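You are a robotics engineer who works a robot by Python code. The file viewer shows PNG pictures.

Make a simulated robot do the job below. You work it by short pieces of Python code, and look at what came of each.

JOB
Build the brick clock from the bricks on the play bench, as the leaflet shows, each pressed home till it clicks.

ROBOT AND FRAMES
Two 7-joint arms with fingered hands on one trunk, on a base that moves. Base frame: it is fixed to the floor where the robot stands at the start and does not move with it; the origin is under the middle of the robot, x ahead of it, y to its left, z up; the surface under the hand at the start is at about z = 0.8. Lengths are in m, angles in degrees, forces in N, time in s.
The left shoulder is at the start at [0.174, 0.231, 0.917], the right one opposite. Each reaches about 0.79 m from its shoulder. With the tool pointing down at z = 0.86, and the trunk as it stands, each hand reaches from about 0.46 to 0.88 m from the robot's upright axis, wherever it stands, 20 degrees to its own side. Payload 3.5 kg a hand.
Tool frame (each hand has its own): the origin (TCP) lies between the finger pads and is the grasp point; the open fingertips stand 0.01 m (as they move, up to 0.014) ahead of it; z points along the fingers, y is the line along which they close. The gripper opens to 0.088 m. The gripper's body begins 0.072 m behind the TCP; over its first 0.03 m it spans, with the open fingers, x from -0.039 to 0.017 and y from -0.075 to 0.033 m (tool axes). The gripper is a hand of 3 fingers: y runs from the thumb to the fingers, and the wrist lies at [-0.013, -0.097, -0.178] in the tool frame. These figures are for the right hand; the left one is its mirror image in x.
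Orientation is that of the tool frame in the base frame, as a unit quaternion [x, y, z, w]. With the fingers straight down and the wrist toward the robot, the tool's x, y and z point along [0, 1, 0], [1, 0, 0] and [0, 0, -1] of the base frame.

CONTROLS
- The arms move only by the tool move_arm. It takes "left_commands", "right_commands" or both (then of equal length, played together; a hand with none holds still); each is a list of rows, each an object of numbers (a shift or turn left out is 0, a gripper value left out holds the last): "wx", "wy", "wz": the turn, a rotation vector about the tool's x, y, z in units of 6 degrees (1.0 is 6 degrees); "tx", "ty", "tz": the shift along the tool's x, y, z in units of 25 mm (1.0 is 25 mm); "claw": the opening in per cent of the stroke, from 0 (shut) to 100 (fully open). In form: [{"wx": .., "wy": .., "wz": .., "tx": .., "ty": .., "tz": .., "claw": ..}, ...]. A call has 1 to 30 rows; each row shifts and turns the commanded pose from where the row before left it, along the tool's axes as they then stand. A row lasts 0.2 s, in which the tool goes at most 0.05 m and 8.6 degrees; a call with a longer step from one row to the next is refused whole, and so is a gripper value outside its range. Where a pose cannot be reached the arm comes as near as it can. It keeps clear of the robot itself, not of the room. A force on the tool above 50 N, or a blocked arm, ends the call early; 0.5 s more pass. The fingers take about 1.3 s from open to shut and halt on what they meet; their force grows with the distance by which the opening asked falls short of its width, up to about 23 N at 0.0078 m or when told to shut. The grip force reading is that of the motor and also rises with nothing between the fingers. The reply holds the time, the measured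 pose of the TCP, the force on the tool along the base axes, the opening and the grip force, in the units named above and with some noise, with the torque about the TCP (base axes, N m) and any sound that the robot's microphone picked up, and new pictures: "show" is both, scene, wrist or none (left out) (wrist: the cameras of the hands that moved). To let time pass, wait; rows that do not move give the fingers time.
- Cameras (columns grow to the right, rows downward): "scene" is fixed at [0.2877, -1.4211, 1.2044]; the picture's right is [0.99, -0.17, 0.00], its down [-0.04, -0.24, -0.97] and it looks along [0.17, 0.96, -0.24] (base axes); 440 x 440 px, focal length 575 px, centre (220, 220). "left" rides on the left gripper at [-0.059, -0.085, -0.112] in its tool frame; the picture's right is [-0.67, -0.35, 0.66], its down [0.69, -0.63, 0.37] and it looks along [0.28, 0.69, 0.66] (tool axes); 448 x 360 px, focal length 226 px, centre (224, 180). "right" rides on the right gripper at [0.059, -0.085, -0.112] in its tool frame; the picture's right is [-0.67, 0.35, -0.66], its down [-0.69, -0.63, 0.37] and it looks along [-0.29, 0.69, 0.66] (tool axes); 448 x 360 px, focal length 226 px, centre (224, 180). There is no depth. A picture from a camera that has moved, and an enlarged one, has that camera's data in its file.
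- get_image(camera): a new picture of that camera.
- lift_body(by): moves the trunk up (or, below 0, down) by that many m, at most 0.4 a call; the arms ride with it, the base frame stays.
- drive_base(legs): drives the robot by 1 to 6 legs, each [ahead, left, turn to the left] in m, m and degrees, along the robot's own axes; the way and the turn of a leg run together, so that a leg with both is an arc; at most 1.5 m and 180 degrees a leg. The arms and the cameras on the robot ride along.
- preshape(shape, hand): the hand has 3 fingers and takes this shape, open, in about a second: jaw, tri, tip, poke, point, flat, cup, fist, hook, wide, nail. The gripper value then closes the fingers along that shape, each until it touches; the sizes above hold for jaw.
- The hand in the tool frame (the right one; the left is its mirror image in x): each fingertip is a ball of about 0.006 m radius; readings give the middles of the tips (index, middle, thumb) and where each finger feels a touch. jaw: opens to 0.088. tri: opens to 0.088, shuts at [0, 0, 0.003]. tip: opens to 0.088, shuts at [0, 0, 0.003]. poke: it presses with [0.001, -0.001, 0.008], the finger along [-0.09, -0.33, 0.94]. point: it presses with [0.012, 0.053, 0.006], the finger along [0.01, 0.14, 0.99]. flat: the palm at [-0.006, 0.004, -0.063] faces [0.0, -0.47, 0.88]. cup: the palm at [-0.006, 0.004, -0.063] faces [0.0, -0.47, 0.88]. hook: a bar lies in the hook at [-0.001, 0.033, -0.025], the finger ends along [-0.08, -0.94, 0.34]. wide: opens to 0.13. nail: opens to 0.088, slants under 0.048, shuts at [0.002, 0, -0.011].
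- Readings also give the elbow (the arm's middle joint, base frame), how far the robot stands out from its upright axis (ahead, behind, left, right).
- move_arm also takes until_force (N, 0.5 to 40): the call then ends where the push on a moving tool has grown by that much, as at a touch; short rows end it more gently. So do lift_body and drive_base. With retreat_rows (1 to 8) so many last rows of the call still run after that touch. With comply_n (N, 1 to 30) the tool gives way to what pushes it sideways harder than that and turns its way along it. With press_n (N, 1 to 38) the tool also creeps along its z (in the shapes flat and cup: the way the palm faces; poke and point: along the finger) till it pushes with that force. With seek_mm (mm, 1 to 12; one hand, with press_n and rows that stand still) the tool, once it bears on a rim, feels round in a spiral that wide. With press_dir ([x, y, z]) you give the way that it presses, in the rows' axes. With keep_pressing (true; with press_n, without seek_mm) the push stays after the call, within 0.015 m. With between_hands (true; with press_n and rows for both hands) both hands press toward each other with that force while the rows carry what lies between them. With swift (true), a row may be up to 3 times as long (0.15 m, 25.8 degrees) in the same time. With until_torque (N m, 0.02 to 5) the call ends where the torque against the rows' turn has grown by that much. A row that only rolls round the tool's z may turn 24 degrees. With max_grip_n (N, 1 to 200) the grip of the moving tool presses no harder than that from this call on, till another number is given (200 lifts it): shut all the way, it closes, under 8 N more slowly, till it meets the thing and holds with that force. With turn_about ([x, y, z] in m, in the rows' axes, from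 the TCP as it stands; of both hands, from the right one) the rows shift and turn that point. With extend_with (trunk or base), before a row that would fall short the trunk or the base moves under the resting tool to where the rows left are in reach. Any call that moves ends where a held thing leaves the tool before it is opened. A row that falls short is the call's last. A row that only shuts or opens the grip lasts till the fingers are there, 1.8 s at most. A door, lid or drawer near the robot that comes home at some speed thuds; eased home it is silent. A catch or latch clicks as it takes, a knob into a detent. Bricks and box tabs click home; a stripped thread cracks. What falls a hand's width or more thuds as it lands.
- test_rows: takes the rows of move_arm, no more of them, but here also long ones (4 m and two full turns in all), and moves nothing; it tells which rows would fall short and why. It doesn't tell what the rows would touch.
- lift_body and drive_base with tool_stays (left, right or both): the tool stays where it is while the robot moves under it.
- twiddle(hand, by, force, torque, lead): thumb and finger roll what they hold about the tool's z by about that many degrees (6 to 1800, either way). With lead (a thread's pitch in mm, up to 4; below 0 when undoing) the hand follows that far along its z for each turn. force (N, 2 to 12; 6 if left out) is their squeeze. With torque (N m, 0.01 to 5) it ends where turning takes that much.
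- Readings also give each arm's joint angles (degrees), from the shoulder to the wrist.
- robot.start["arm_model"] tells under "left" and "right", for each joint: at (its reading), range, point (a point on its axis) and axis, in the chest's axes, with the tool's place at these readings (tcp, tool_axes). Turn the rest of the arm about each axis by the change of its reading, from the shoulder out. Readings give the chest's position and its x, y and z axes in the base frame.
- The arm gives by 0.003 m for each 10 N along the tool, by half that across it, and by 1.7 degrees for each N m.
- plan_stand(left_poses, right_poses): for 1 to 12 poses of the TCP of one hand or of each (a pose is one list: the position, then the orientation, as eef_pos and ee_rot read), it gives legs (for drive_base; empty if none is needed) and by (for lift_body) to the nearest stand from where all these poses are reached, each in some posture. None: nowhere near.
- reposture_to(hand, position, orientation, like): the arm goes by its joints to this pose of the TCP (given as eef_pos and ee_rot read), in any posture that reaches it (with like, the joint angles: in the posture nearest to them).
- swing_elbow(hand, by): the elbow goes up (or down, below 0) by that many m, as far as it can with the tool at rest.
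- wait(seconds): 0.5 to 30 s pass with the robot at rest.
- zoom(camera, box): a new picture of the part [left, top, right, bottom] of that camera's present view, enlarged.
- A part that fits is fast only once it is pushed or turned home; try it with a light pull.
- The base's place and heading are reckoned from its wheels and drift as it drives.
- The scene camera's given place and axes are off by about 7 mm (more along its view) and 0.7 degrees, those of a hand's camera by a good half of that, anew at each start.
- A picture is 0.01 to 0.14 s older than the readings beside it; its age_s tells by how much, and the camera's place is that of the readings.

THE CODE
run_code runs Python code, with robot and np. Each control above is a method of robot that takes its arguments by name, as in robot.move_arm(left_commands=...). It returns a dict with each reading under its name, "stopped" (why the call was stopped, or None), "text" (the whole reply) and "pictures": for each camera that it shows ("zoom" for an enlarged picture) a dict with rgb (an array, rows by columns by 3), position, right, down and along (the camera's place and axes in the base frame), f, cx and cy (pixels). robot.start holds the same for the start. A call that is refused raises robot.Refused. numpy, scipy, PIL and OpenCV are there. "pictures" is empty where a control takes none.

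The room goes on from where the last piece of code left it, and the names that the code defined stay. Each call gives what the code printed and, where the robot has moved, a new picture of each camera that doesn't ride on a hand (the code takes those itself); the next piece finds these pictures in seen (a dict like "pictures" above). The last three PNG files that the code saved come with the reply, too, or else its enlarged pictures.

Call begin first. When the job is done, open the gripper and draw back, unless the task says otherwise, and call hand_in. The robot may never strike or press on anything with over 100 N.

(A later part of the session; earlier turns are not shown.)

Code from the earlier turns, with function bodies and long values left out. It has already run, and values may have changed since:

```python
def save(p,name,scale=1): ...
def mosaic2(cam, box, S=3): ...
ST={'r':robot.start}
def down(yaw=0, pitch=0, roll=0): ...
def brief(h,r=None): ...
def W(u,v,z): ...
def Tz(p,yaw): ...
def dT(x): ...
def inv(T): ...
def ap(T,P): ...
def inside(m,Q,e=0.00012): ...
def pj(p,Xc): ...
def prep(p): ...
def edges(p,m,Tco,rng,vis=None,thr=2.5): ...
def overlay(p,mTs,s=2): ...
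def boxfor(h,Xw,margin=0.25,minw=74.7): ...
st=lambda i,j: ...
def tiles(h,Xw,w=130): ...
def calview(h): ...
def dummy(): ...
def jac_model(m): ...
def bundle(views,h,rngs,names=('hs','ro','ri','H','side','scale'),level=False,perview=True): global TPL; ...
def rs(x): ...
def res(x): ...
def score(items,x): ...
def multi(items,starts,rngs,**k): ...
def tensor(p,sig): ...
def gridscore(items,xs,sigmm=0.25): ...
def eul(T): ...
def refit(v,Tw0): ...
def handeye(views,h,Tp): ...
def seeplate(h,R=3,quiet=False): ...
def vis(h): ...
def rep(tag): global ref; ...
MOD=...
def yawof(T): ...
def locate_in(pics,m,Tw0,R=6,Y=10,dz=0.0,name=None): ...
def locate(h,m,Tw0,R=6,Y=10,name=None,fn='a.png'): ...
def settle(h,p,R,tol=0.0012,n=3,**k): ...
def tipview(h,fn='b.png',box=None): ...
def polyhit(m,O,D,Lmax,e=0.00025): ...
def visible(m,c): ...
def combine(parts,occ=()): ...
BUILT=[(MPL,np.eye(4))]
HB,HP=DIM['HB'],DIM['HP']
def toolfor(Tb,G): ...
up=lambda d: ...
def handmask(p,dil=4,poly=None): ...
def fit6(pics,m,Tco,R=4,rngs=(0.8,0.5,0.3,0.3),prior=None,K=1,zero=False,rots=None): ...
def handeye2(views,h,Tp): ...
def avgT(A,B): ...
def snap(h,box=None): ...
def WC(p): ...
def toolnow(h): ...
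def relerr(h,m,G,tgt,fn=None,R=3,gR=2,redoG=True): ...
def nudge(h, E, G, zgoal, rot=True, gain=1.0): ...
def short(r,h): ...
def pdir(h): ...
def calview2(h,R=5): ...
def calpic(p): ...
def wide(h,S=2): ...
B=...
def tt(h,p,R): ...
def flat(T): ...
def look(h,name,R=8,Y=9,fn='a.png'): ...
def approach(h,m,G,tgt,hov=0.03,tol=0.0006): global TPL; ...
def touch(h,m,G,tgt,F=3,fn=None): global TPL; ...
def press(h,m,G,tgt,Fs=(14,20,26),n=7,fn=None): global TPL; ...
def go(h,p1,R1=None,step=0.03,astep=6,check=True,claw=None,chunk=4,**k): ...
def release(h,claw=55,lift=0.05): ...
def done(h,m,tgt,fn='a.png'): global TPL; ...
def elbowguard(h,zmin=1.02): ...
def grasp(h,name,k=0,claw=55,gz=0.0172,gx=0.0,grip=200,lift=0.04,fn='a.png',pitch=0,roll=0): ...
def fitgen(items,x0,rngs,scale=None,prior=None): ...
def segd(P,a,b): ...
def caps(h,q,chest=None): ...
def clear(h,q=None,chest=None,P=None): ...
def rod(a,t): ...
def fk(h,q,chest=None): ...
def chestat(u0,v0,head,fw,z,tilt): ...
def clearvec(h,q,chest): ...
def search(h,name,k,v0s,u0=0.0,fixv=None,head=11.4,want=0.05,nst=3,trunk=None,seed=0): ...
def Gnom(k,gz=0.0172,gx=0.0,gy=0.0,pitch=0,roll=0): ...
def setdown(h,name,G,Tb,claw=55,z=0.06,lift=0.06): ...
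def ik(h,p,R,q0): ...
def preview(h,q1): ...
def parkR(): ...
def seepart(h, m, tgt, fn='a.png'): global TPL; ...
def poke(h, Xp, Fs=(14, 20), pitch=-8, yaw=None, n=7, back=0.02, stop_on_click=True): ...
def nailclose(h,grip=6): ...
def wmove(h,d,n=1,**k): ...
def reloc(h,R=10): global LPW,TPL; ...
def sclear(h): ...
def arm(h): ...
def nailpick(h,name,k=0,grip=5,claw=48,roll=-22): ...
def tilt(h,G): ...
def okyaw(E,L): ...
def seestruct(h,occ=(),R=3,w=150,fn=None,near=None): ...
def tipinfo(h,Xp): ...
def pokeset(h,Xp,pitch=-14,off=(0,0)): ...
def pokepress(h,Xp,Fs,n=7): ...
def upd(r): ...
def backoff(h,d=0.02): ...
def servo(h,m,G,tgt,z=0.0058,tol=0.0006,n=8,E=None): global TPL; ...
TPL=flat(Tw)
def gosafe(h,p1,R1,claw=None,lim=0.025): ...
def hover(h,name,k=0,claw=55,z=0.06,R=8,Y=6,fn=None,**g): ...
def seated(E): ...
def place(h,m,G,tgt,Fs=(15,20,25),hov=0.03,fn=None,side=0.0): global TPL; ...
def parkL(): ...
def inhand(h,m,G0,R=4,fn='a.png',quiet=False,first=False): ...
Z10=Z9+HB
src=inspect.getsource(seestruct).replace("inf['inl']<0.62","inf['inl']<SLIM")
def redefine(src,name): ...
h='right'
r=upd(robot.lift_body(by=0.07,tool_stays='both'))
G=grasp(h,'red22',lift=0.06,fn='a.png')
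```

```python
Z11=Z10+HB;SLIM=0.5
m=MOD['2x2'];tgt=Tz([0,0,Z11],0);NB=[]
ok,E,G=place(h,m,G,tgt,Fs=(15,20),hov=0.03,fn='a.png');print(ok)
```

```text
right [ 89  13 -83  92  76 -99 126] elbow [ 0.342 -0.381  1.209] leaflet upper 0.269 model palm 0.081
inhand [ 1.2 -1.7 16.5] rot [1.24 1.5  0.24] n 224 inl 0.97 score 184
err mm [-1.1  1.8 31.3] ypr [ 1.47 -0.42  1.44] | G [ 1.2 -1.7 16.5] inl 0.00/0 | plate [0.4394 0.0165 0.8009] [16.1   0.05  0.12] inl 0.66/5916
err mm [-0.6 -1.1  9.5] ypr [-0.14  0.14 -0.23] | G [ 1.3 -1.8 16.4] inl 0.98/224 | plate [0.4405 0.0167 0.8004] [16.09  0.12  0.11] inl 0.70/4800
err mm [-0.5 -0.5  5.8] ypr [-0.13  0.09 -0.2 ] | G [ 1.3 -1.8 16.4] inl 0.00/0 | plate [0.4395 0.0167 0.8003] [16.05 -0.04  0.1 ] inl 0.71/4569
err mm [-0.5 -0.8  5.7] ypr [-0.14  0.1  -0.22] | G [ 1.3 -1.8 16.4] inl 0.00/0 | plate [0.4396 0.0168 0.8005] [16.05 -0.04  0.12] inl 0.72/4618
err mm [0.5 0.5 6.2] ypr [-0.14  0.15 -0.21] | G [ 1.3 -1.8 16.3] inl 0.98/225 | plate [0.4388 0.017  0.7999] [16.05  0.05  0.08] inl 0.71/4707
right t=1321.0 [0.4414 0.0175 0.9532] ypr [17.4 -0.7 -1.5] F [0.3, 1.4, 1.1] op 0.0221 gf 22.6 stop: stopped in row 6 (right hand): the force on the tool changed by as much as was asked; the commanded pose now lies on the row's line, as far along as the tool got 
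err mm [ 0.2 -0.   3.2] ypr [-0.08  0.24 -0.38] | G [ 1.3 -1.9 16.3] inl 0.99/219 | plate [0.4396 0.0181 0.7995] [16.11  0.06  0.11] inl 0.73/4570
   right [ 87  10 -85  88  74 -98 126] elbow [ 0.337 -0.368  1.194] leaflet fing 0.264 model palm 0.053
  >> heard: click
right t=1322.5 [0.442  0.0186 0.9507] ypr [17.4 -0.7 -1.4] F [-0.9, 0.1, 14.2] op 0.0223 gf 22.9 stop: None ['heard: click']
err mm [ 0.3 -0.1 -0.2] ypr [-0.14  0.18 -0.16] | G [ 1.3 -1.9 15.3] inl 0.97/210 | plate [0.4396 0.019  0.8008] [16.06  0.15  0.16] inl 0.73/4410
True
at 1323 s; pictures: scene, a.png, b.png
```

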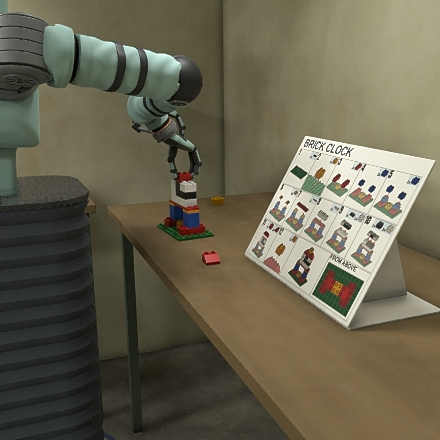

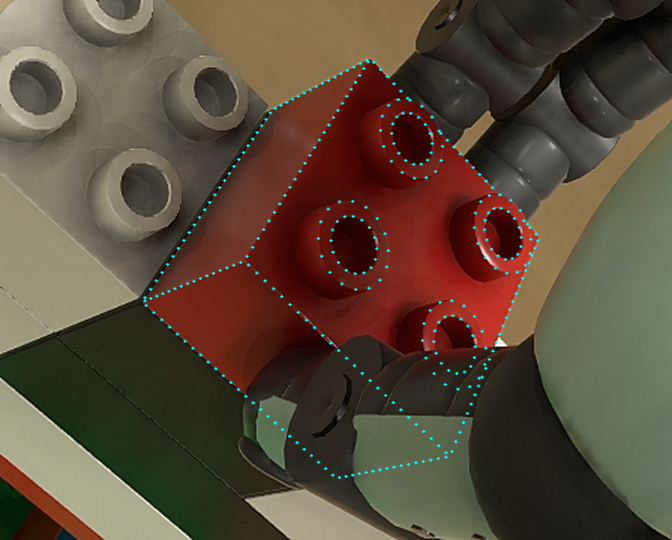

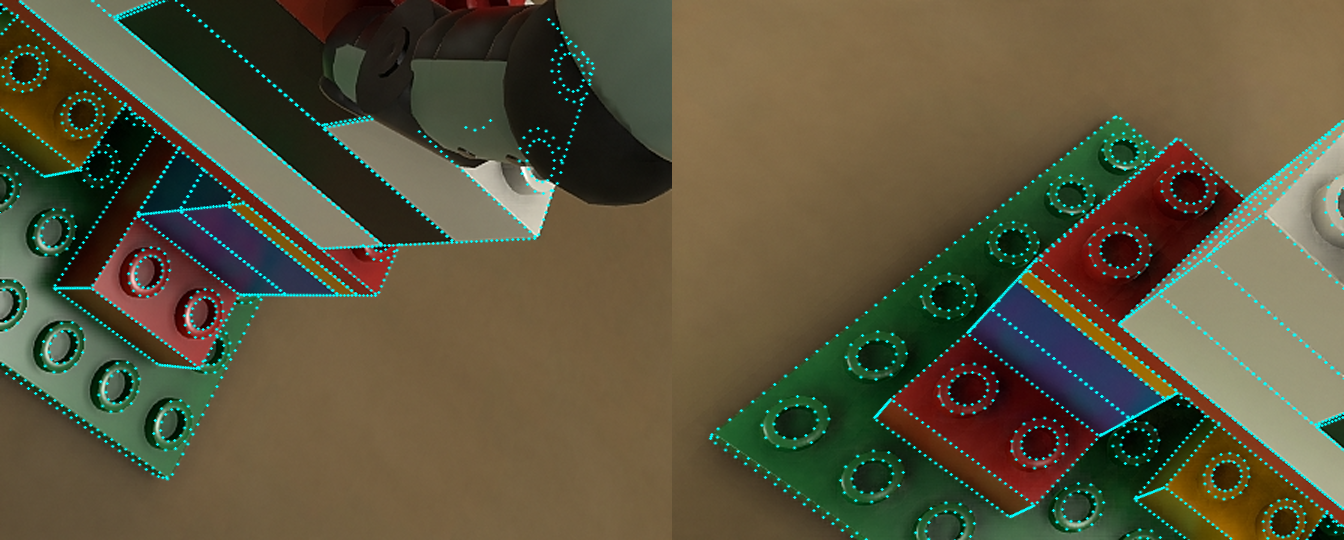

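```python
release(h);done(h,m,tgt,fn=None);R22=BUILT[-1]
gosafe(h,W(0.43,-0.12,1.02),down(13));gosafe(h,W(0.41,-0.26,1.0),down(12));gosafe(h,W(0.405,-0.335,0.94),down(11))
OFF=[-0.0035,0]
T,inf=hover(h,'slopeB',k=1,gz=0.0155,fn='a.png');brief(h)
```

```text
right t=1325.4 [0.4418 0.0174 0.9502] ypr [17.4 -0.7 -1.4] F [0.7, -0.3, -0.1] op 0.0481 gf 0.2 stop: None 
right t=1326.8 [0.4406 0.0171 0.9976] ypr [17.4 -0.7 -1.4] F [-0.5, -0.3, -0.7] op 0.0478 gf 0.1 stop: None 
plate [0.4386 0.0183 0.8002] [16.    0.16  0.11] inl 0.62
   right [  92   22  -81  103   85 -107  135] elbow [ 0.35  -0.419  1.243] leaflet fing 0.231 model palm 0.108
   right [  83   48  -83  128   77 -103  134] elbow [ 0.319 -0.558  1.24 ] leaflet fing 0.144 model palm 0.169
   right [ 70  59 -86 130  60 -93 126] elbow [ 0.276 -0.62   1.201] leaflet fing 0.104 model cam 0.203
   right [ 63  54 -88 122  49 -88 125] elbow [ 0.272 -0.611  1.158] leaflet fing 0.069 model cam 0.174
loc slopeB [ 0.4644 -0.2519  0.8008] uv [ 0.4078 -0.3359] yaw -79.8 n 289 inl 0.94
right t=1340.4 [ 0.4643 -0.2494  0.8765] ypr [10.3  0.2  0.1] F [0.0, 0.1, 0.8] op 0.0478 gf 0.0 stop: None
at 1340 s; pictures: scene, a.png
```

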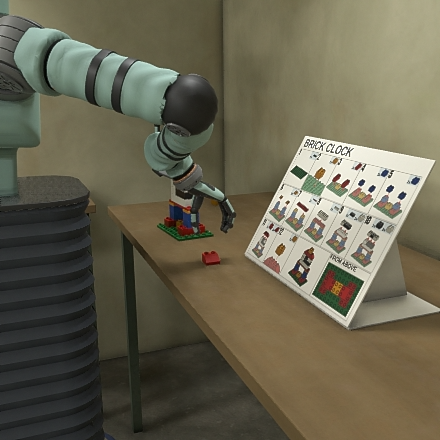

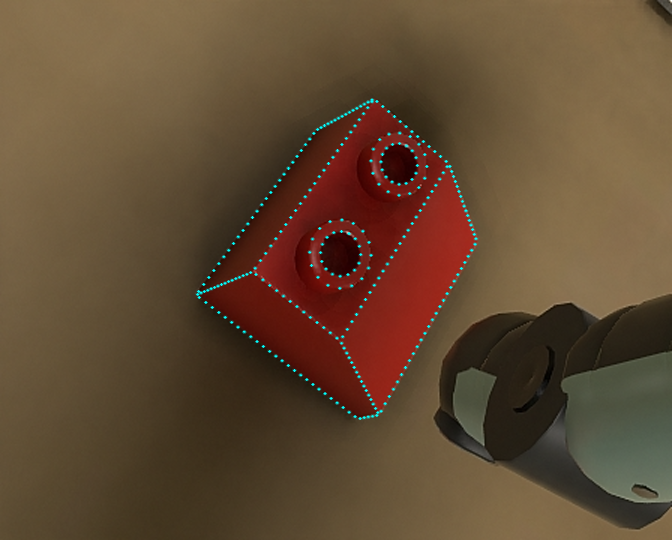

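```python
G=grasp(h,'slopeB',k=1,gz=0.0155,lift=0.06,fn='a.png')
```

```text
loc slopeB [ 0.4649 -0.2527  0.8011] uv [ 0.4081 -0.3368] yaw -79.9 n 259 inl 0.90
loc slopeB [ 0.4653 -0.2525  0.7998] uv [ 0.4086 -0.3366] yaw -80.0 n 202 inl 0.93
loc slopeB [ 0.4654 -0.2526  0.8003] uv [ 0.4086 -0.3367] yaw -79.9 n 193 inl 0.94
right t=1347.4 [ 0.464  -0.2493  0.8152] ypr [10.3 -0.2 -0.1] F [0.8, -0.4, 0.0] op 0.0228 gf 23.6 stop: None 
   right [ 58  49 -92 114  39 -83 126] elbow [ 0.269 -0.599  1.124] leaflet fing 0.045 model cam 0.162
right t=1350.0 [ 0.4652 -0.2501  0.8743] ypr [10.3 -0.2 -0.1] F [-0.1, 0.4, 1.1] op 0.0227 gf 22.5 stop: None 
    right_mean force: [0.07, -0.09, 0.25] | right_ft_torque: [0.02, -0.01, -0.01] | right_fingertips: [[0.004, 0.0181, 0.0033], [-0.0089, 0.0174, 0.0032], [0.0003, -0.0202, 0.0028]] | right_touch: [[0.0036, 0.0152, 0.0035], [-0.0093, 0.0155, 0.0032], [0.0006, -0.0165, 0.0018]]
inhand [-3.7 -1.  15. ] rot [ 0.27  0.26 -0.16] n 176 inl 0.99 score 141
at 1350 s; pictures: scene, a.png
```

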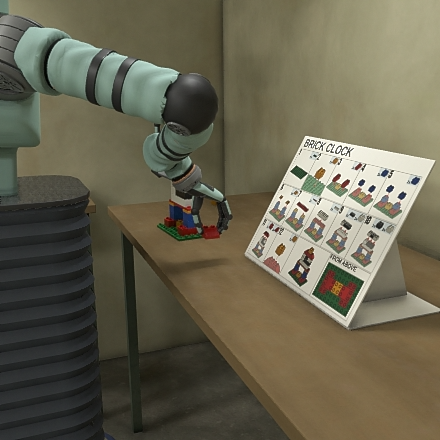

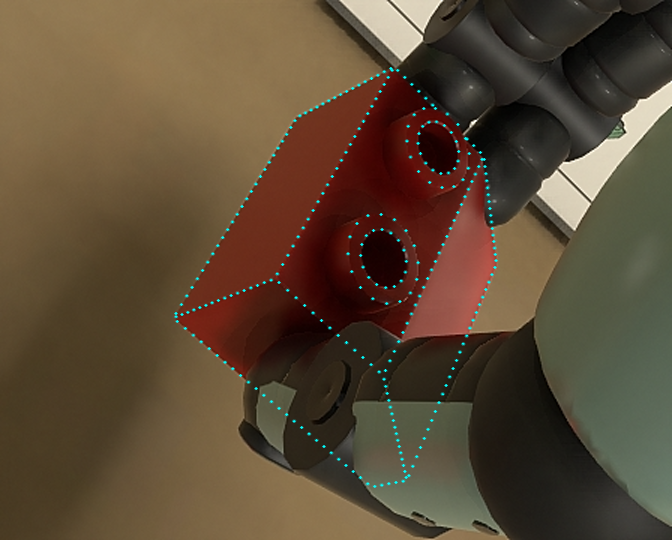

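```python
m=MOD['slope'];print(m['nx'],m['ny'])
gosafe(h,W(0.41,-0.30,0.97),down(11));gosafe(h,W(0.43,-0.13,1.015),down(15))
tgt=Tz([0,-0.032,Z11],-90);NB=[R22]
ok,E,G=place(h,m,G,tgt,Fs=(15,20),hov=0.034,side=-0.003,fn='a.png');print(ok)
```

```text
2 2
   right [  75   53  -83  129   70 -100  130] elbow [ 0.298 -0.59   1.211] leaflet fing 0.119 model palm 0.184
   right [  89   25  -80  106   82 -107  132] elbow [ 0.347 -0.437  1.228] leaflet fing 0.222 model palm 0.106
   right [  87   17  -81   96   78 -103  128] elbow [ 0.345 -0.404  1.203] leaflet fing 0.243 model palm 0.067
inhand [-5.9 -0.8 14.7] rot [-2.24 -1.38 -0.09] n 176 inl 0.99 score 132
err mm [ 1.4 -0.9 35.3] ypr [ 2.58 -1.83 -0.17] | G [-5.9 -0.8 14.7] inl 0.00/0 | plate [0.439  0.019  0.8005] [15.94  0.16  0.04] inl 0.69/5947
err mm [-0.  -0.5 26.5] ypr [ 0.14 -0.   -0.05] | G [-5.9 -0.8 14.7] inl 0.00/0 | plate [0.4386 0.0184 0.8006] [15.93  0.17  0.11] inl 0.66/5664
err mm [1.8 0.6 8.6] ypr [-0.55 -0.11 -0.2 ] | G [-5.6 -1.1 14.6] inl 0.94/125 | plate [0.4391 0.0192 0.801 ] [15.96  0.12  0.07] inl 0.72/4879
err mm [-0.  -0.1  5.8] ypr [-0.14  0.01  0.21] | G [-5.6 -1.1 14.6] inl 0.00/0 | plate [0.4397 0.0185 0.8006] [16.02  0.16  0.04] inl 0.72/4723
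right t=1364.7 [ 0.4492 -0.0063  0.9529] ypr [14.4  0.3  1.5] F [-1.0, 0.2, 0.0] op 0.023 gf 23.3 stop: stopped in row 4 (right hand): the force on the tool changed by as much as was asked; the commanded pose now lies on the row's line, as far along as the tool got 
err mm [-0.1 -0.3  4.6] ypr [-0.6  -0.14  0.08] | G [-4.8 -1.5 14.4] inl 0.93/117 | plate [0.4403 0.0198 0.7998] [14.98  0.15  0.08] inl 0.73/4622
right t=1365.8 [ 0.4491 -0.0072  0.9532] ypr [14.4  0.3  1.5] F [-0.9, 0.8, 6.5] op 0.0228 gf 22.6 stop: None 
err mm [-0.  -0.3  3.7] ypr [-0.22 -0.51  0.2 ] | G [-4.8 -1.4 13.9] inl 0.93/119 | plate [0.4396 0.0195 0.8011] [14.9   0.19  0.1 ] inl 0.74/4624
   right [  83   16  -83   94   71 -100  129] elbow [ 0.338 -0.4    1.183] leaflet fing 0.237 model palm 0.036
  >> heard: click
right t=1367.5 [ 0.4481 -0.0084  0.9483] ypr [14.1  0.2  1.6] F [-1.5, -1.6, 13.5] op 0.0229 gf 23.5 stop: None ['heard: click']
err mm [ 0.5  0.4 -0.3] ypr [ 0.41 -0.86  0.12] | G [-5.5 -0.8 14. ] inl 1.00/89 | plate [0.4395 0.0185 0.8001] [14.83  0.26  0.12] inl 0.75/4483
True
at 1367 s; pictures: scene, a.png, b.png
```

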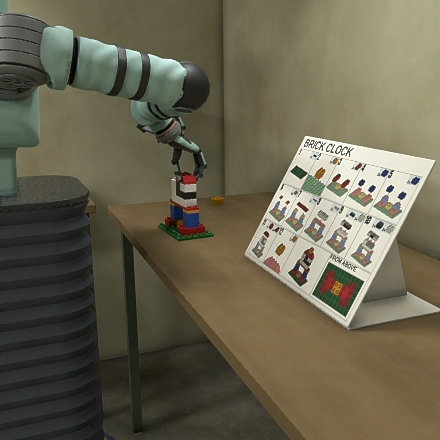

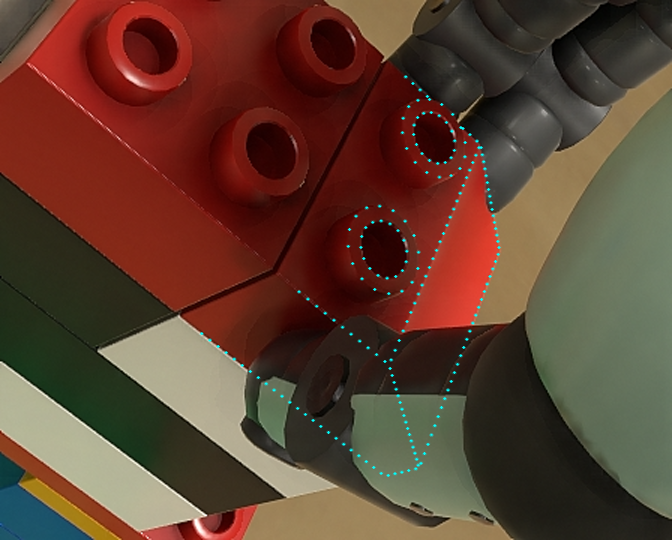

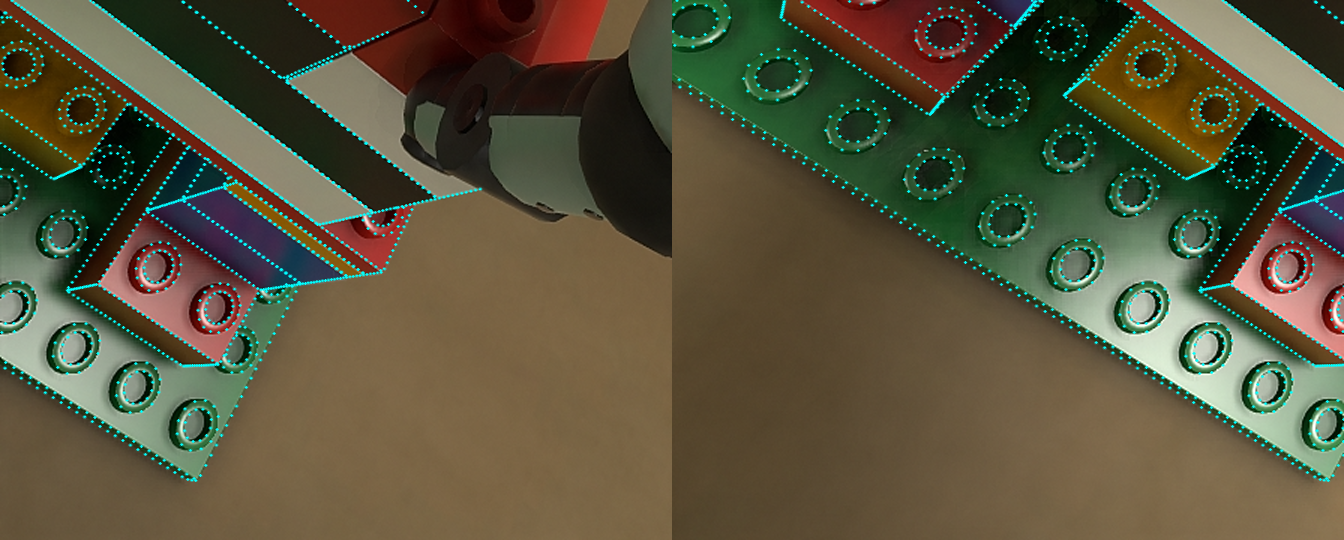

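```python
release(h);NB=[];done(h,m,tgt,fn=None)
gosafe('right',W(0.43,-0.15,1.03),down(12));gosafe('right',W(0.42,-0.36,1.01),down(11))
h='left'
def sclearq(h,q):
    P=ap(TPL,np.vstack([ap(T,q_['P'][::5]) for q_,T in BUILT]));c=caps(h,q)
    return {k:round(segd(P,a,b)-r_,3) for k,(a,b,r_) in c.items()}
for roll in (0,-8,8):
  for dz in (0,0.06):
    pp,Rr=toolfor(B['slopeA'][1],Gnom(-1,0.0155,0,0,0,roll));q,e=ik(h,pp+[0,0,dz],Rr,ST['r'][h+'_joint angles']);print(roll,dz,q.round(),round(e,2),sclearq(h,q))
tt(h,*toolfor(B['slopeA'][1],Gnom(-1,0.0155)));dummy()
```

```text
right t=1370.8 [ 0.4495 -0.0075  0.9498] ypr [14.4  0.4  1.6] F [0.1, -0.7, 0.0] op 0.0477 gf 0.1 stop: None 
right t=1372.2 [ 0.4476 -0.008   0.997 ] ypr [14.4  0.4  1.6] F [-0.2, -0.8, -0.2] op 0.048 gf 0.0 stop: None 
plate [0.4403 0.0186 0.8006] [15.06  0.2   0.11] inl 0.64
   right [  90   28  -78  109   86 -110  135] elbow [ 0.35  -0.451  1.241] leaflet fing 0.208 model palm 0.123
   right [ 73  67 -76 133  72 -93 118] elbow [ 0.253 -0.649  1.236] leaflet fing 0.127 model palm 0.254
0 0 [ 43.  57. -66.  94.  43. -60.  88.] 0.01 {'upper': np.float64(0.331), 'fore': np.float64(0.071), 'wrist': np.float64(0.059), 'flange': np.float64(0.062), 'palm': np.float64(0.074), 'cam': np.float64(0.015), 'fing': np.float64(0.076), 'thumb': np.float64(0.053)}
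0 0.06 [ 49.  63. -66. 103.  51. -66.  90.] 0.01 {'upper': np.float64(0.356), 'fore': np.float64(0.109), 'wrist': np.float64(0.082), 'flange': np.float64(0.078), 'palm': np.float64(0.089), 'cam': np.float64(0.042), 'fing': np.float64(0.099), 'thumb': np.float64(0.073)}
-8 0 [ 40.  58. -62.  93.  44. -50.  84.] 0.01 {'upper': np.float64(0.344), 'fore': np.float64(0.092), 'wrist': np.float64(0.077), 'flange': np.float64(0.075), 'palm': np.float64(0.085), 'cam': np.float64(0.03), 'fing': np.float64(0.076), 'thumb': np.float64(0.053)}
-8 0.06 [ 45.  65. -63. 102.  52. -56.  86.] 0.01 {'upper': np.float64(0.368), 'fore': np.float64(0.124), 'wrist': np.float64(0.096), 'flange': np.float64(0.091), 'palm': np.float64(0.1), 'cam': np.float64(0.058), 'fing': np.float64(0.099), 'thumb': np.float64(0.073)}
8 0 [ 46.  54. -69.  94.  43. -70.  91.] 0.01 {'upper': np.float64(0.315), 'fore': np.float64(0.05), 'wrist': np.float64(0.041), 'flange': np.float64(0.046), 'palm': np.float64(0.062), 'cam': np.float64(-0.001), 'fing': np.float64(0.076), 'thumb': np.float64(0.053)}
8 0.06 [ 52.  60. -69. 103.  52. -76.  92.] 0.01 {'upper': np.float64(0.341), 'fore': np.float64(0.093), 'wrist': np.float64(0.067), 'flange': np.float64(0.064), 'palm': np.float64(0.077), 'cam': np.float64(0.026), 'fing': np.float64(0.099), 'thumb': np.float64(0.071)}
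left [0.474 0.178 0.816] every row is in reach
at 1381 s; pictures: scene, a.png
```

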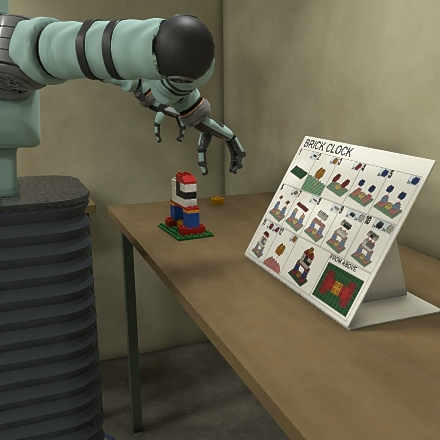

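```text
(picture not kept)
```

```python
gosafe(h,W(0.50,0.12,0.96),down(16,0,-6))
T,inf=hover(h,'slopeA',k=-1,gz=0.0155,roll=-6,fn='a.png');brief(h)
p=mosaic2('scene',[130,90,250,250],4);save(p,'b.png',1.5)
```

```text
left [ 53  78 -63 110  66 -58  81] elbow [0.184 0.309 1.211] leaflet cam 0.415 model cam 0.144
   left [ 46  66 -64 104  51 -58  88] elbow [0.194 0.29  1.149] leaflet cam 0.367 model cam 0.056
loc slopeA [0.4735 0.1796 0.7999] uv [0.4991 0.0859] yaw 106.5 n 253 inl 0.95
left t=1386.7 [0.4724 0.1779 0.8757] ypr [16.3 -1.7 -6. ] F [0.9, -0.4, -1.0] op 0.0493 gf 0.2 stop: None
at 1387 s; pictures: scene, a.png, b.png
```

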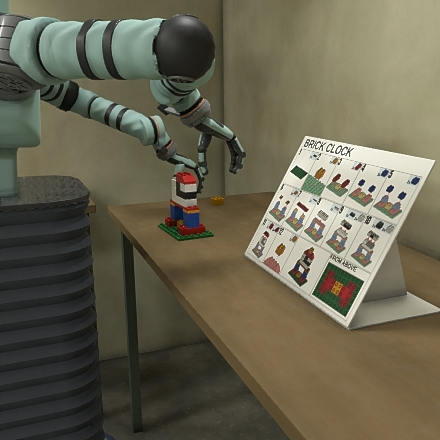

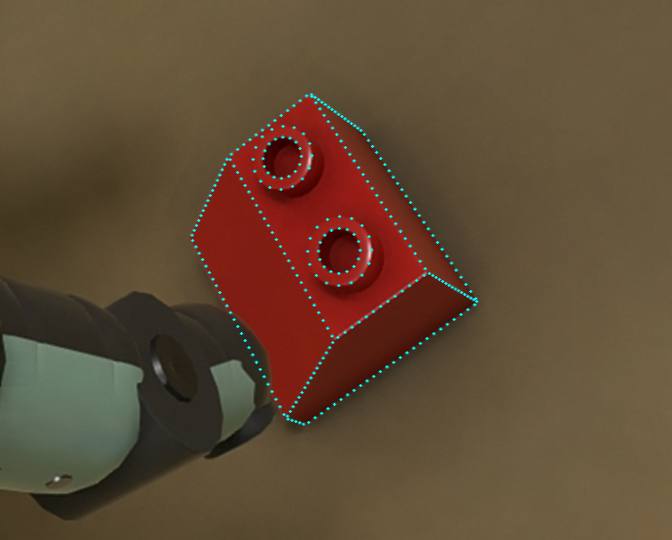

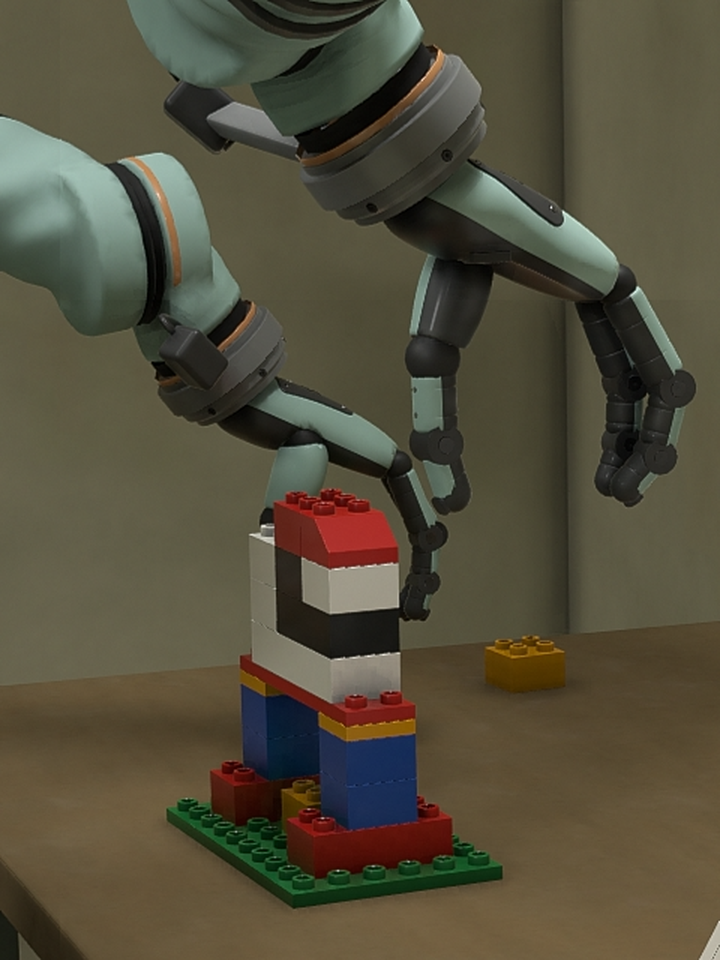

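```python
G=grasp(h,'slopeA',k=-1,gz=0.0155,roll=-6,lift=0.07,fn='a.png')
```

```text
loc slopeA [0.4733 0.1814 0.8002] uv [0.4993 0.0877] yaw 106.6 n 212 inl 0.92
loc slopeA [0.4733 0.1803 0.8001] uv [0.499  0.0867] yaw 106.6 n 184 inl 0.99
left t=1393.0 [0.4747 0.177  0.8153] ypr [16.8 -1.7 -5.4] F [-0.3, 1.8, 0.4] op 0.0209 gf 23.1 stop: None 
   left [ 42  59 -66  95  42 -52  89] elbow [0.196 0.271 1.115] leaflet cam 0.352 model cam 0.025
left t=1395.9 [0.4736 0.1759 0.886 ] ypr [16.8 -1.5 -6. ] F [0.0, 0.2, -0.4] op 0.0204 gf 22.8 stop: None 
    left_mean force: [0.12, 0.28, -0.58] | left_ft_torque: [0.02, 0.02, 0.0] | left_fingertips: [[-0.0061, 0.0168, 0.0027], [0.0098, 0.0169, 0.0041], [-0.0002, -0.0208, 0.0022]] | left_touch: [[-0.0045, 0.014, 0.003], [0.0085, 0.0126, 0.0042], [0.0, -0.0178, 0.0026]]
inhand [ 4.8 -2.5 13.5] rot [-1.64  5.74  0.57] n 185 inl 0.98 score 139
at 1396 s; pictures: scene, a.png
```

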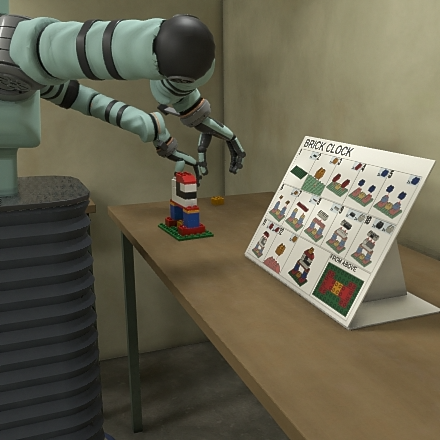

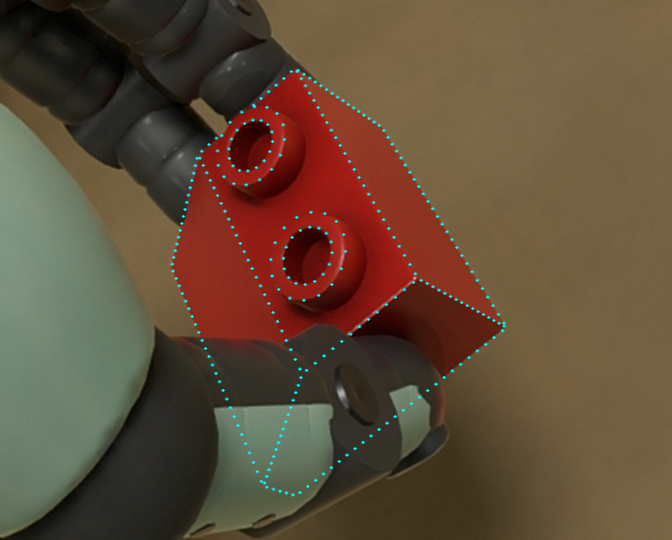

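```python
gosafe(h,W(0.495,0.095,1.01),down(16,0,-6));gosafe(h,W(0.44,-0.015,1.02),down(15,0,-6))
tgt=Tz([0,0.032,Z11],90);NB=[R22]
tt(h,*toolfor(TPL@tgt,G))
ok,E,G=place(h,m,G,tgt,Fs=(15,20),hov=0.034,side=0.003,fn='a.png');print(ok)
```

```text
left [ 58  79 -60 115  73 -67  85] elbow [0.183 0.306 1.231] leaflet cam 0.410 model palm 0.170
   left [ 66  68 -65 129  74 -90 113] elbow [0.237 0.274 1.218] leaflet fing 0.320 model palm 0.107
left [0.435 0.047 0.949] every row is in reach
   left [ 62  63 -68 128  65 -90 115] elbow [0.246 0.263 1.188] leaflet fing 0.296 model palm 0.065
inhand [ 5.2 -2.6 13.6] rot [-1.72  6.45 -0.07] n 184 inl 0.99 score 133
Traceback (most recent call last):
  File "code165", line 4, in <module>
    ok,E,G=place(h,m,G,tgt,Fs=(15,20),hov=0.034,side=0.003,fn='a.png');print(ok)
           ~~~~~^^^^^^^^^^^^^^^^^^^^^^^^^^^^^^^^^^^^^^^^^^^^^^^^^^^^^^
  File "code137", line 26, in place
    E,G,Tw=relerr(h,m,G,t2,R=4,redoG=False);TPL=flat(Tw)
           ~~~~~~^^^^^^^^^^^^^^^^^^^^^^^^^^
  File "code39", line 21, in relerr
    Tw,inf=seestruct(h,occ=[(m,inv(TPL)@tool@G)],R=R,fn=fn and 'b.png')
           ~~~~~~~~~^^^^^^^^^^^^^^^^^^^^^^^^^^^^^^^^^^^^^^^^^^^^^^^^^^^
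Bad: structure fit poor 0.48
at 1405 s; pictures: scene, 4444_zoom.png, 4445_zoom.png, 4446_zoom.png
```

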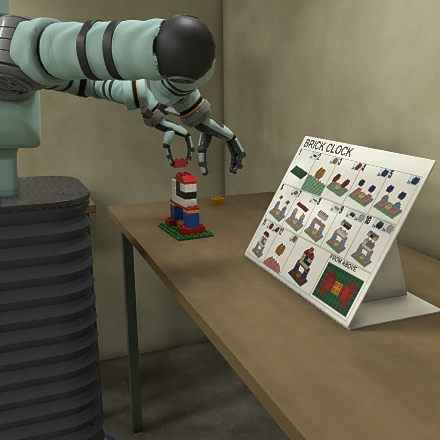

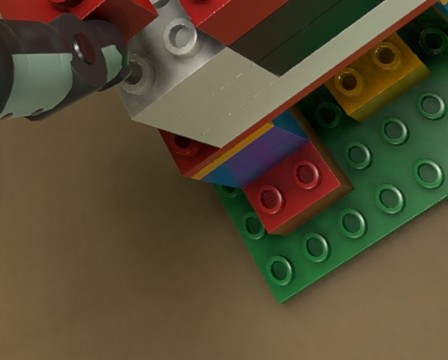

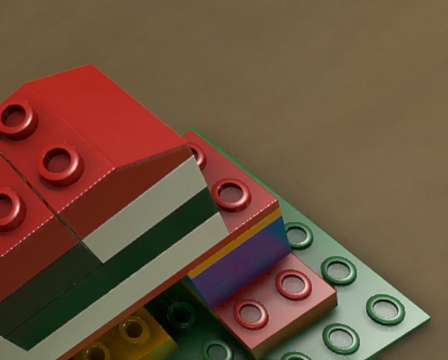

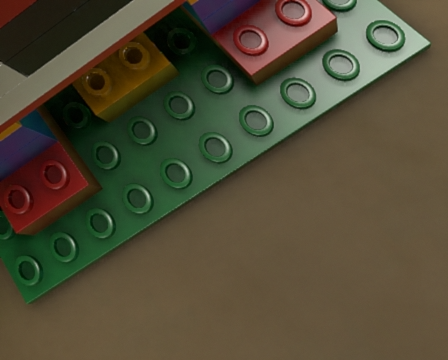

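```python
G,inf=inhand(h,m,G,fn=None);SLIM=0.3
Tw,inf=seestruct(h,occ=[(m,inv(TPL)@toolnow(h)@G)],R=6,fn='b.png');print(Tw[:3,3],eul(Tw),inf['inl'],inf['n'],TPL[:3,3],eul(TPL));SLIM=0.5
p=robot.get_image(camera='left')['pictures']['left'];save(p,'a.png',2)
```

```text
inhand [ 5.2 -2.6 13.6] rot [-1.73  6.44 -0.07] n 183 inl 0.99 score 133
[0.4384 0.0187 0.8006] [14.86  0.29 -0.32] 0.48011085751548743 6134 [0.4403 0.0186 0.8005] [15.06  0.   -0.  ]
at 1405 s; pictures: b.png, a.png
```

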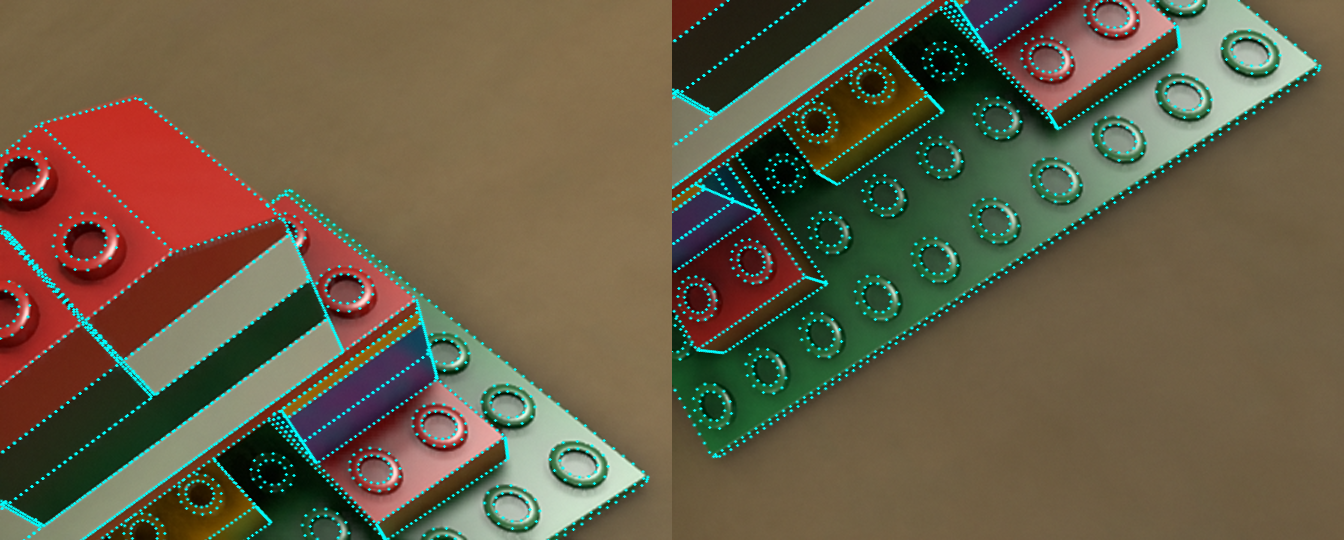

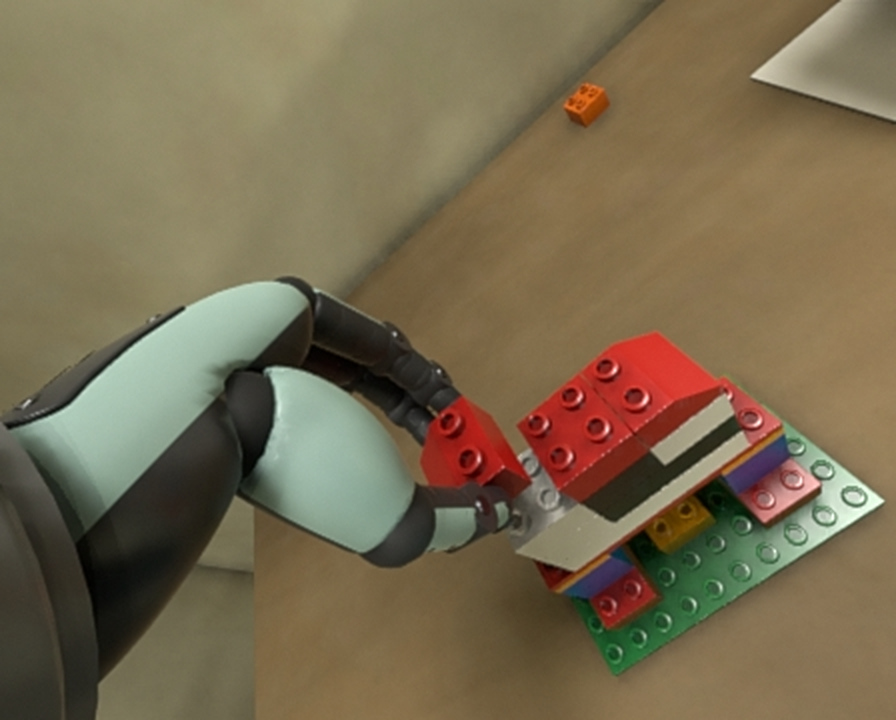

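```python
src4=src.replace("((4.4,0.72),(10,0.65))","((4.4,0.66),(10,0.58))").replace("m=combine(BUILT,occ)","m=combine(BUILT[K0:],occ)").replace("inf['inl']<0.62","inf['inl']<SLIM")
redefine(src4,'seestruct4');SLIM=0.3
print([(i,np.round(T[:3,3],4).tolist()) for i,(q,T) in enumerate(BUILT)])
for K0 in (0,10,11,14):
    Tw,inf=seestruct(h,occ=[(m,inv(TPL)@toolnow(h)@G)],R=4,fn='b.png' if K0==11 else None);E=inv(Tw@tgt)@toolnow(h)@G
    print(K0,(Tw@tgt)[:3,3],eul(Tw),round(inf['inl'],2),inf['n'],(E[:3,3]*1e3).round(1),eul(E))
K0=0;SLIM=0.5
```

```text
[(0, [0.0, 0.0, 0.0]), (1, [0.0, 0.0, 0.0064]), (2, [0.0, -0.048, 0.0064]), (3, [0.0, 0.048, 0.0064]), (4, [0.0, 0.048, 0.0256]), (5, [0.0, -0.048, 0.0256]), (6, [0.0, 0.048, 0.0448]), (7, [0.0, -0.048, 0.0448]), (8, [0.0, -0.048, 0.064]), (9, [0.0, 0.048, 0.064]), (10, [0.0, 0.0, 0.0704]), (11, [0.0, 0.0, 0.0768]), (12, [0.0, 0.032, 0.096]), (13, [0.0, -0.016, 0.096]), (14, [0.0, 0.0, 0.1152]), (15, [0.0, -0.032, 0.1152]), (16, [0.0, 0.032, 0.1152]), (17, [0.0, 0.0, 0.1344]), (18, [0.0, -0.032, 0.1344])]
0 [0.4309 0.0503 0.9348] [14.86  0.29 -0.32] 0.48 6144 [ 1.8 -0.3 33.7] [ 0.51 -0.77 -1.18]
10 [0.431  0.0504 0.9348] [14.91  0.51 -0.21] 0.52 4084 [ 1.8 -0.1 33.8] [ 0.46 -0.61 -1.36]
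11 [0.4309 0.0504 0.9349] [15.04  0.24  0.04] 0.6 2135 [ 1.9 -0.4 33.6] [ 0.34 -0.43 -1.04]
14 [0.431  0.0505 0.9348] [15.22 -0.04  0.13] 0.68 1650 [ 1.9 -0.5 33.8] [ 0.16 -0.42 -0.74]
at 1405 s; pictures: b.png
```

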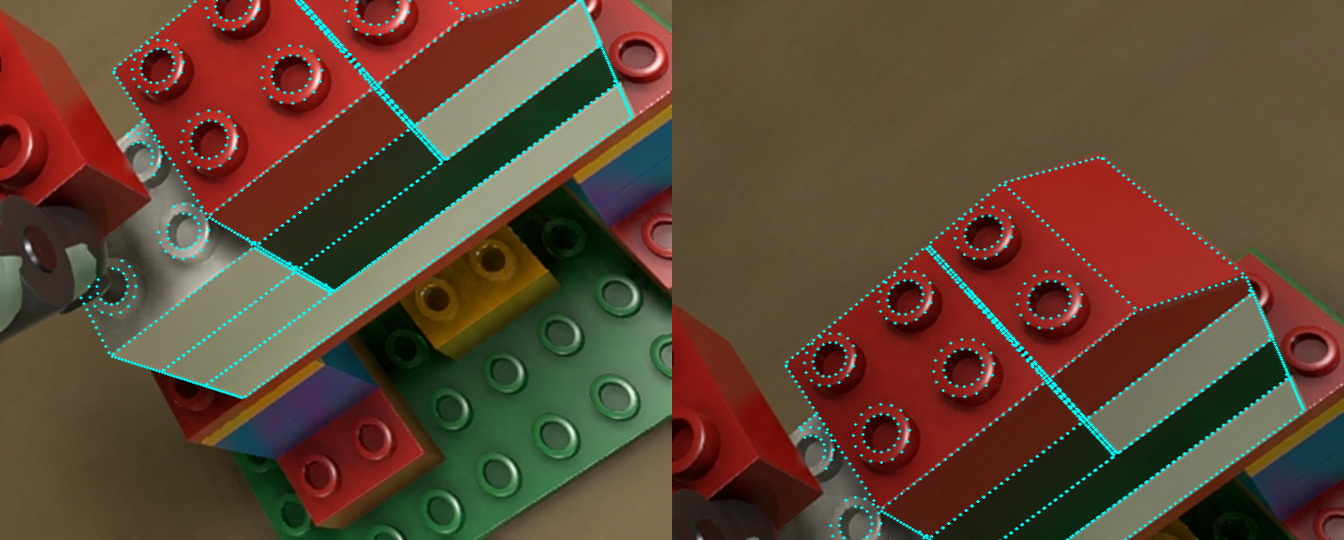

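```python
K0=0;SLIM=0.42
redefine(src4.replace("((4.4,0.66),(10,0.58))","((4.4,0.5),(10,0.44))"),'seestruct5')
ok,E,G=place(h,m,G,tgt,Fs=(15,20),hov=0.034,side=0.003,fn='a.png');print(ok)
```

```text
left [ 62  63 -67 128  66 -89 114] elbow [0.243 0.261 1.192] leaflet fing 0.296 model palm 0.066
inhand [ 5.2 -2.6 13.5] rot [-1.69  6.44 -0.07] n 180 inl 0.99 score 134
err mm [-0.8 -0.1 34.3] ypr [-0.02 -0.5  -0.44] | G [ 5.2 -2.6 13.5] inl 0.00/0 | plate [0.4389 0.0192 0.8002] [14.97  0.32 -0.25] inl 0.52/6255
err mm [3.7 1.  8.8] ypr [-0.15 -0.42  0.26] | G [ 5.3 -2.9 13.4] inl 0.99/144 | plate [0.44   0.0185 0.8002] [14.96  0.29 -0.22] inl 0.54/4898
err mm [0.1 0.4 6.5] ypr [-0.16  0.01  0.53] | G [ 5.3 -2.9 13.4] inl 0.00/0 | plate [0.4398 0.0191 0.8004] [14.86  0.35 -0.22] inl 0.56/4849
left t=1410.0 [0.4363 0.0485 0.9521] ypr [13. -1. -7.] F [0.2, -0.3, -0.6] op 0.021 gf 23.3 stop: stopped in row 7 (left hand): the force on the tool changed by as much as was asked; the commanded pose now lies on the row's line, as far along as the tool got 
err mm [ 0.2 -0.2  3.6] ypr [-0.05 -0.48  0.25] | G [ 5.5 -2.7 13.4] inl 0.98/127 | plate [0.4385 0.0199 0.8001] [13.57  0.37 -0.23] inl 0.55/4630
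   left [ 58  61 -68 126  60 -85 112] elbow [0.237 0.263 1.167] leaflet fing 0.289 model palm 0.037
  >> heard: click
left t=1411.6 [0.4348 0.0481 0.9477] ypr [13.1 -1.4 -6.9] F [0.9, 1.6, 13.7] op 0.0209 gf 23.0 stop: None ['heard: click']
err mm [ 0.5 -0.5 -0.3] ypr [ 0.05 -0.8  -0.08] | G [ 5.9 -2.4 12.5] inl 1.00/92 | plate [0.4384 0.0191 0.8004] [13.64  0.26 -0.25] inl 0.56/4407
True
at 1412 s; pictures: scene, a.png, b.png
```

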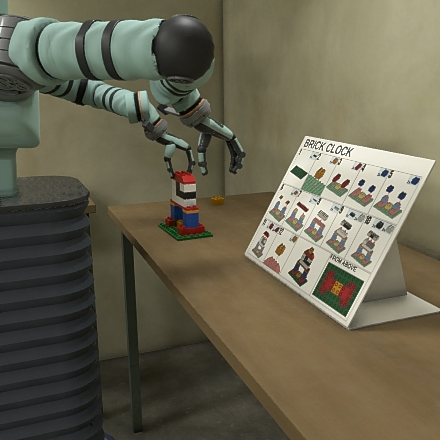

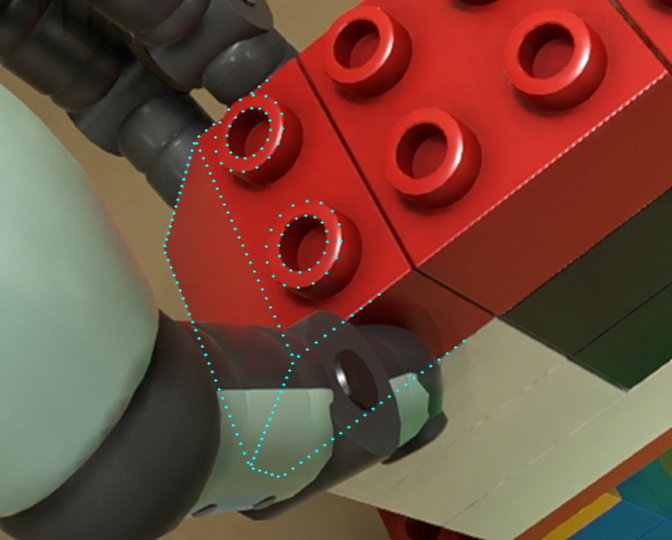

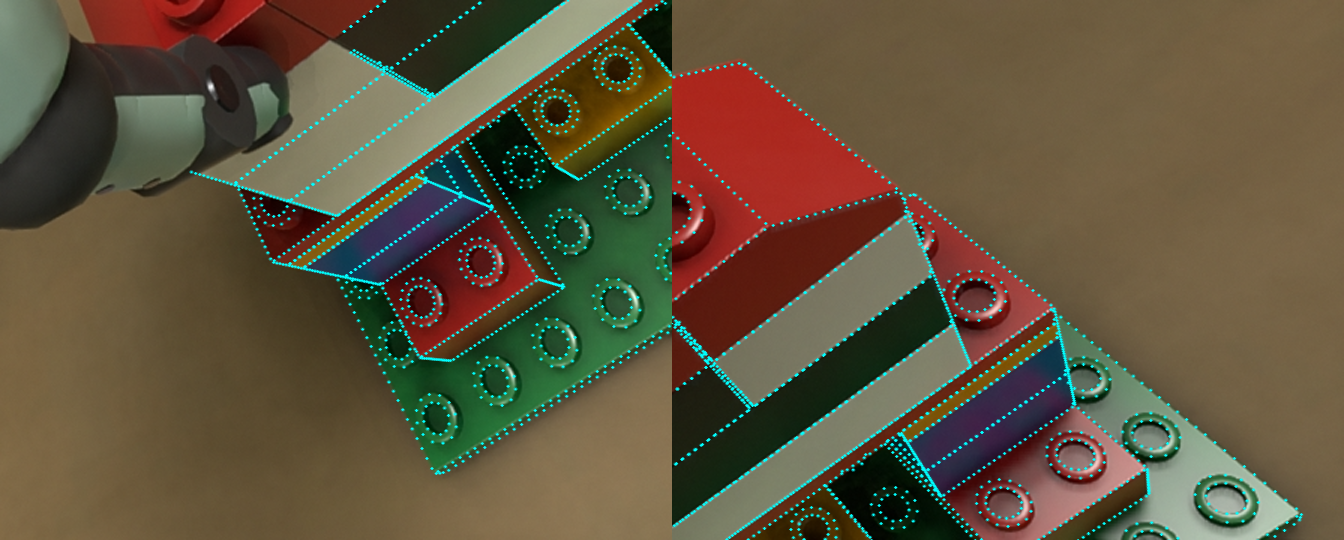

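```python
release(h);NB=[];OFF=[0,0];done(h,m,tgt,fn=None)
gosafe(h,W(0.45,0.0,1.03),down(13));gosafe(h,W(0.55,0.17,1.0),down(15))
print(eul(B['yB'][1]))
pp,Rr=toolfor(B['yB'][1],Gnom(0));tt(h,pp,Rr);q,e=ik(h,pp,Rr,ST['r'][h+'_joint angles']);print(q.round(),e);dummy()
```

```text
left t=1414.6 [0.4366 0.0489 0.947 ] ypr [13.1 -1.1 -6.9] F [-0.6, 0.2, 0.2] op 0.0485 gf 0.1 stop: None 
left t=1416.2 [0.4368 0.0479 0.9941] ypr [13.1 -1.1 -6.9] F [0.2, 0.2, 0.7] op 0.0482 gf 0.1 stop: None 
plate [0.4392 0.0195 0.7999] [13.68  0.34 -0.22] inl 0.48
   left [ 68  69 -65 128  77 -94 108] elbow [0.238 0.275 1.229] leaflet fing 0.336 model palm 0.119
   left [ 59  76 -60  96  79 -63  64] elbow [0.195 0.304 1.226] leaflet cam 0.443 model cam 0.192
[17.34  0.   -0.  ]
left [0.58  0.325 0.818] every row is in reach
[ 56.  42. -61.  37.  79. -36.  24.] 0.017002871374500194
at 1424 s; pictures: scene, a.png
```

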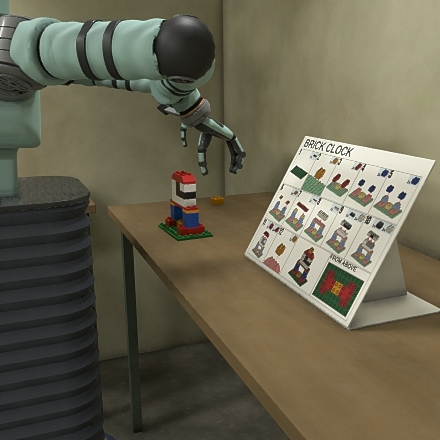

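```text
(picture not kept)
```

```python
T,inf=hover(h,'yB',R=10,Y=8,fn='a.png');brief(h)
```

```text
left [ 58  53 -63  55  76 -44  39] elbow [0.258 0.233 1.143] leaflet cam 0.443 model cam 0.172
loc yB [0.5815 0.3233 0.8003] uv [0.6325 0.2064] yaw 18.3 n 323 inl 0.90
left t=1430.2 [0.5815 0.3242 0.8761] ypr [17.4 -0.4  0.1] F [-0.4, 0.1, 0.3] op 0.0481 gf 0.0 stop: None
at 1430 s; pictures: scene, a.png
```

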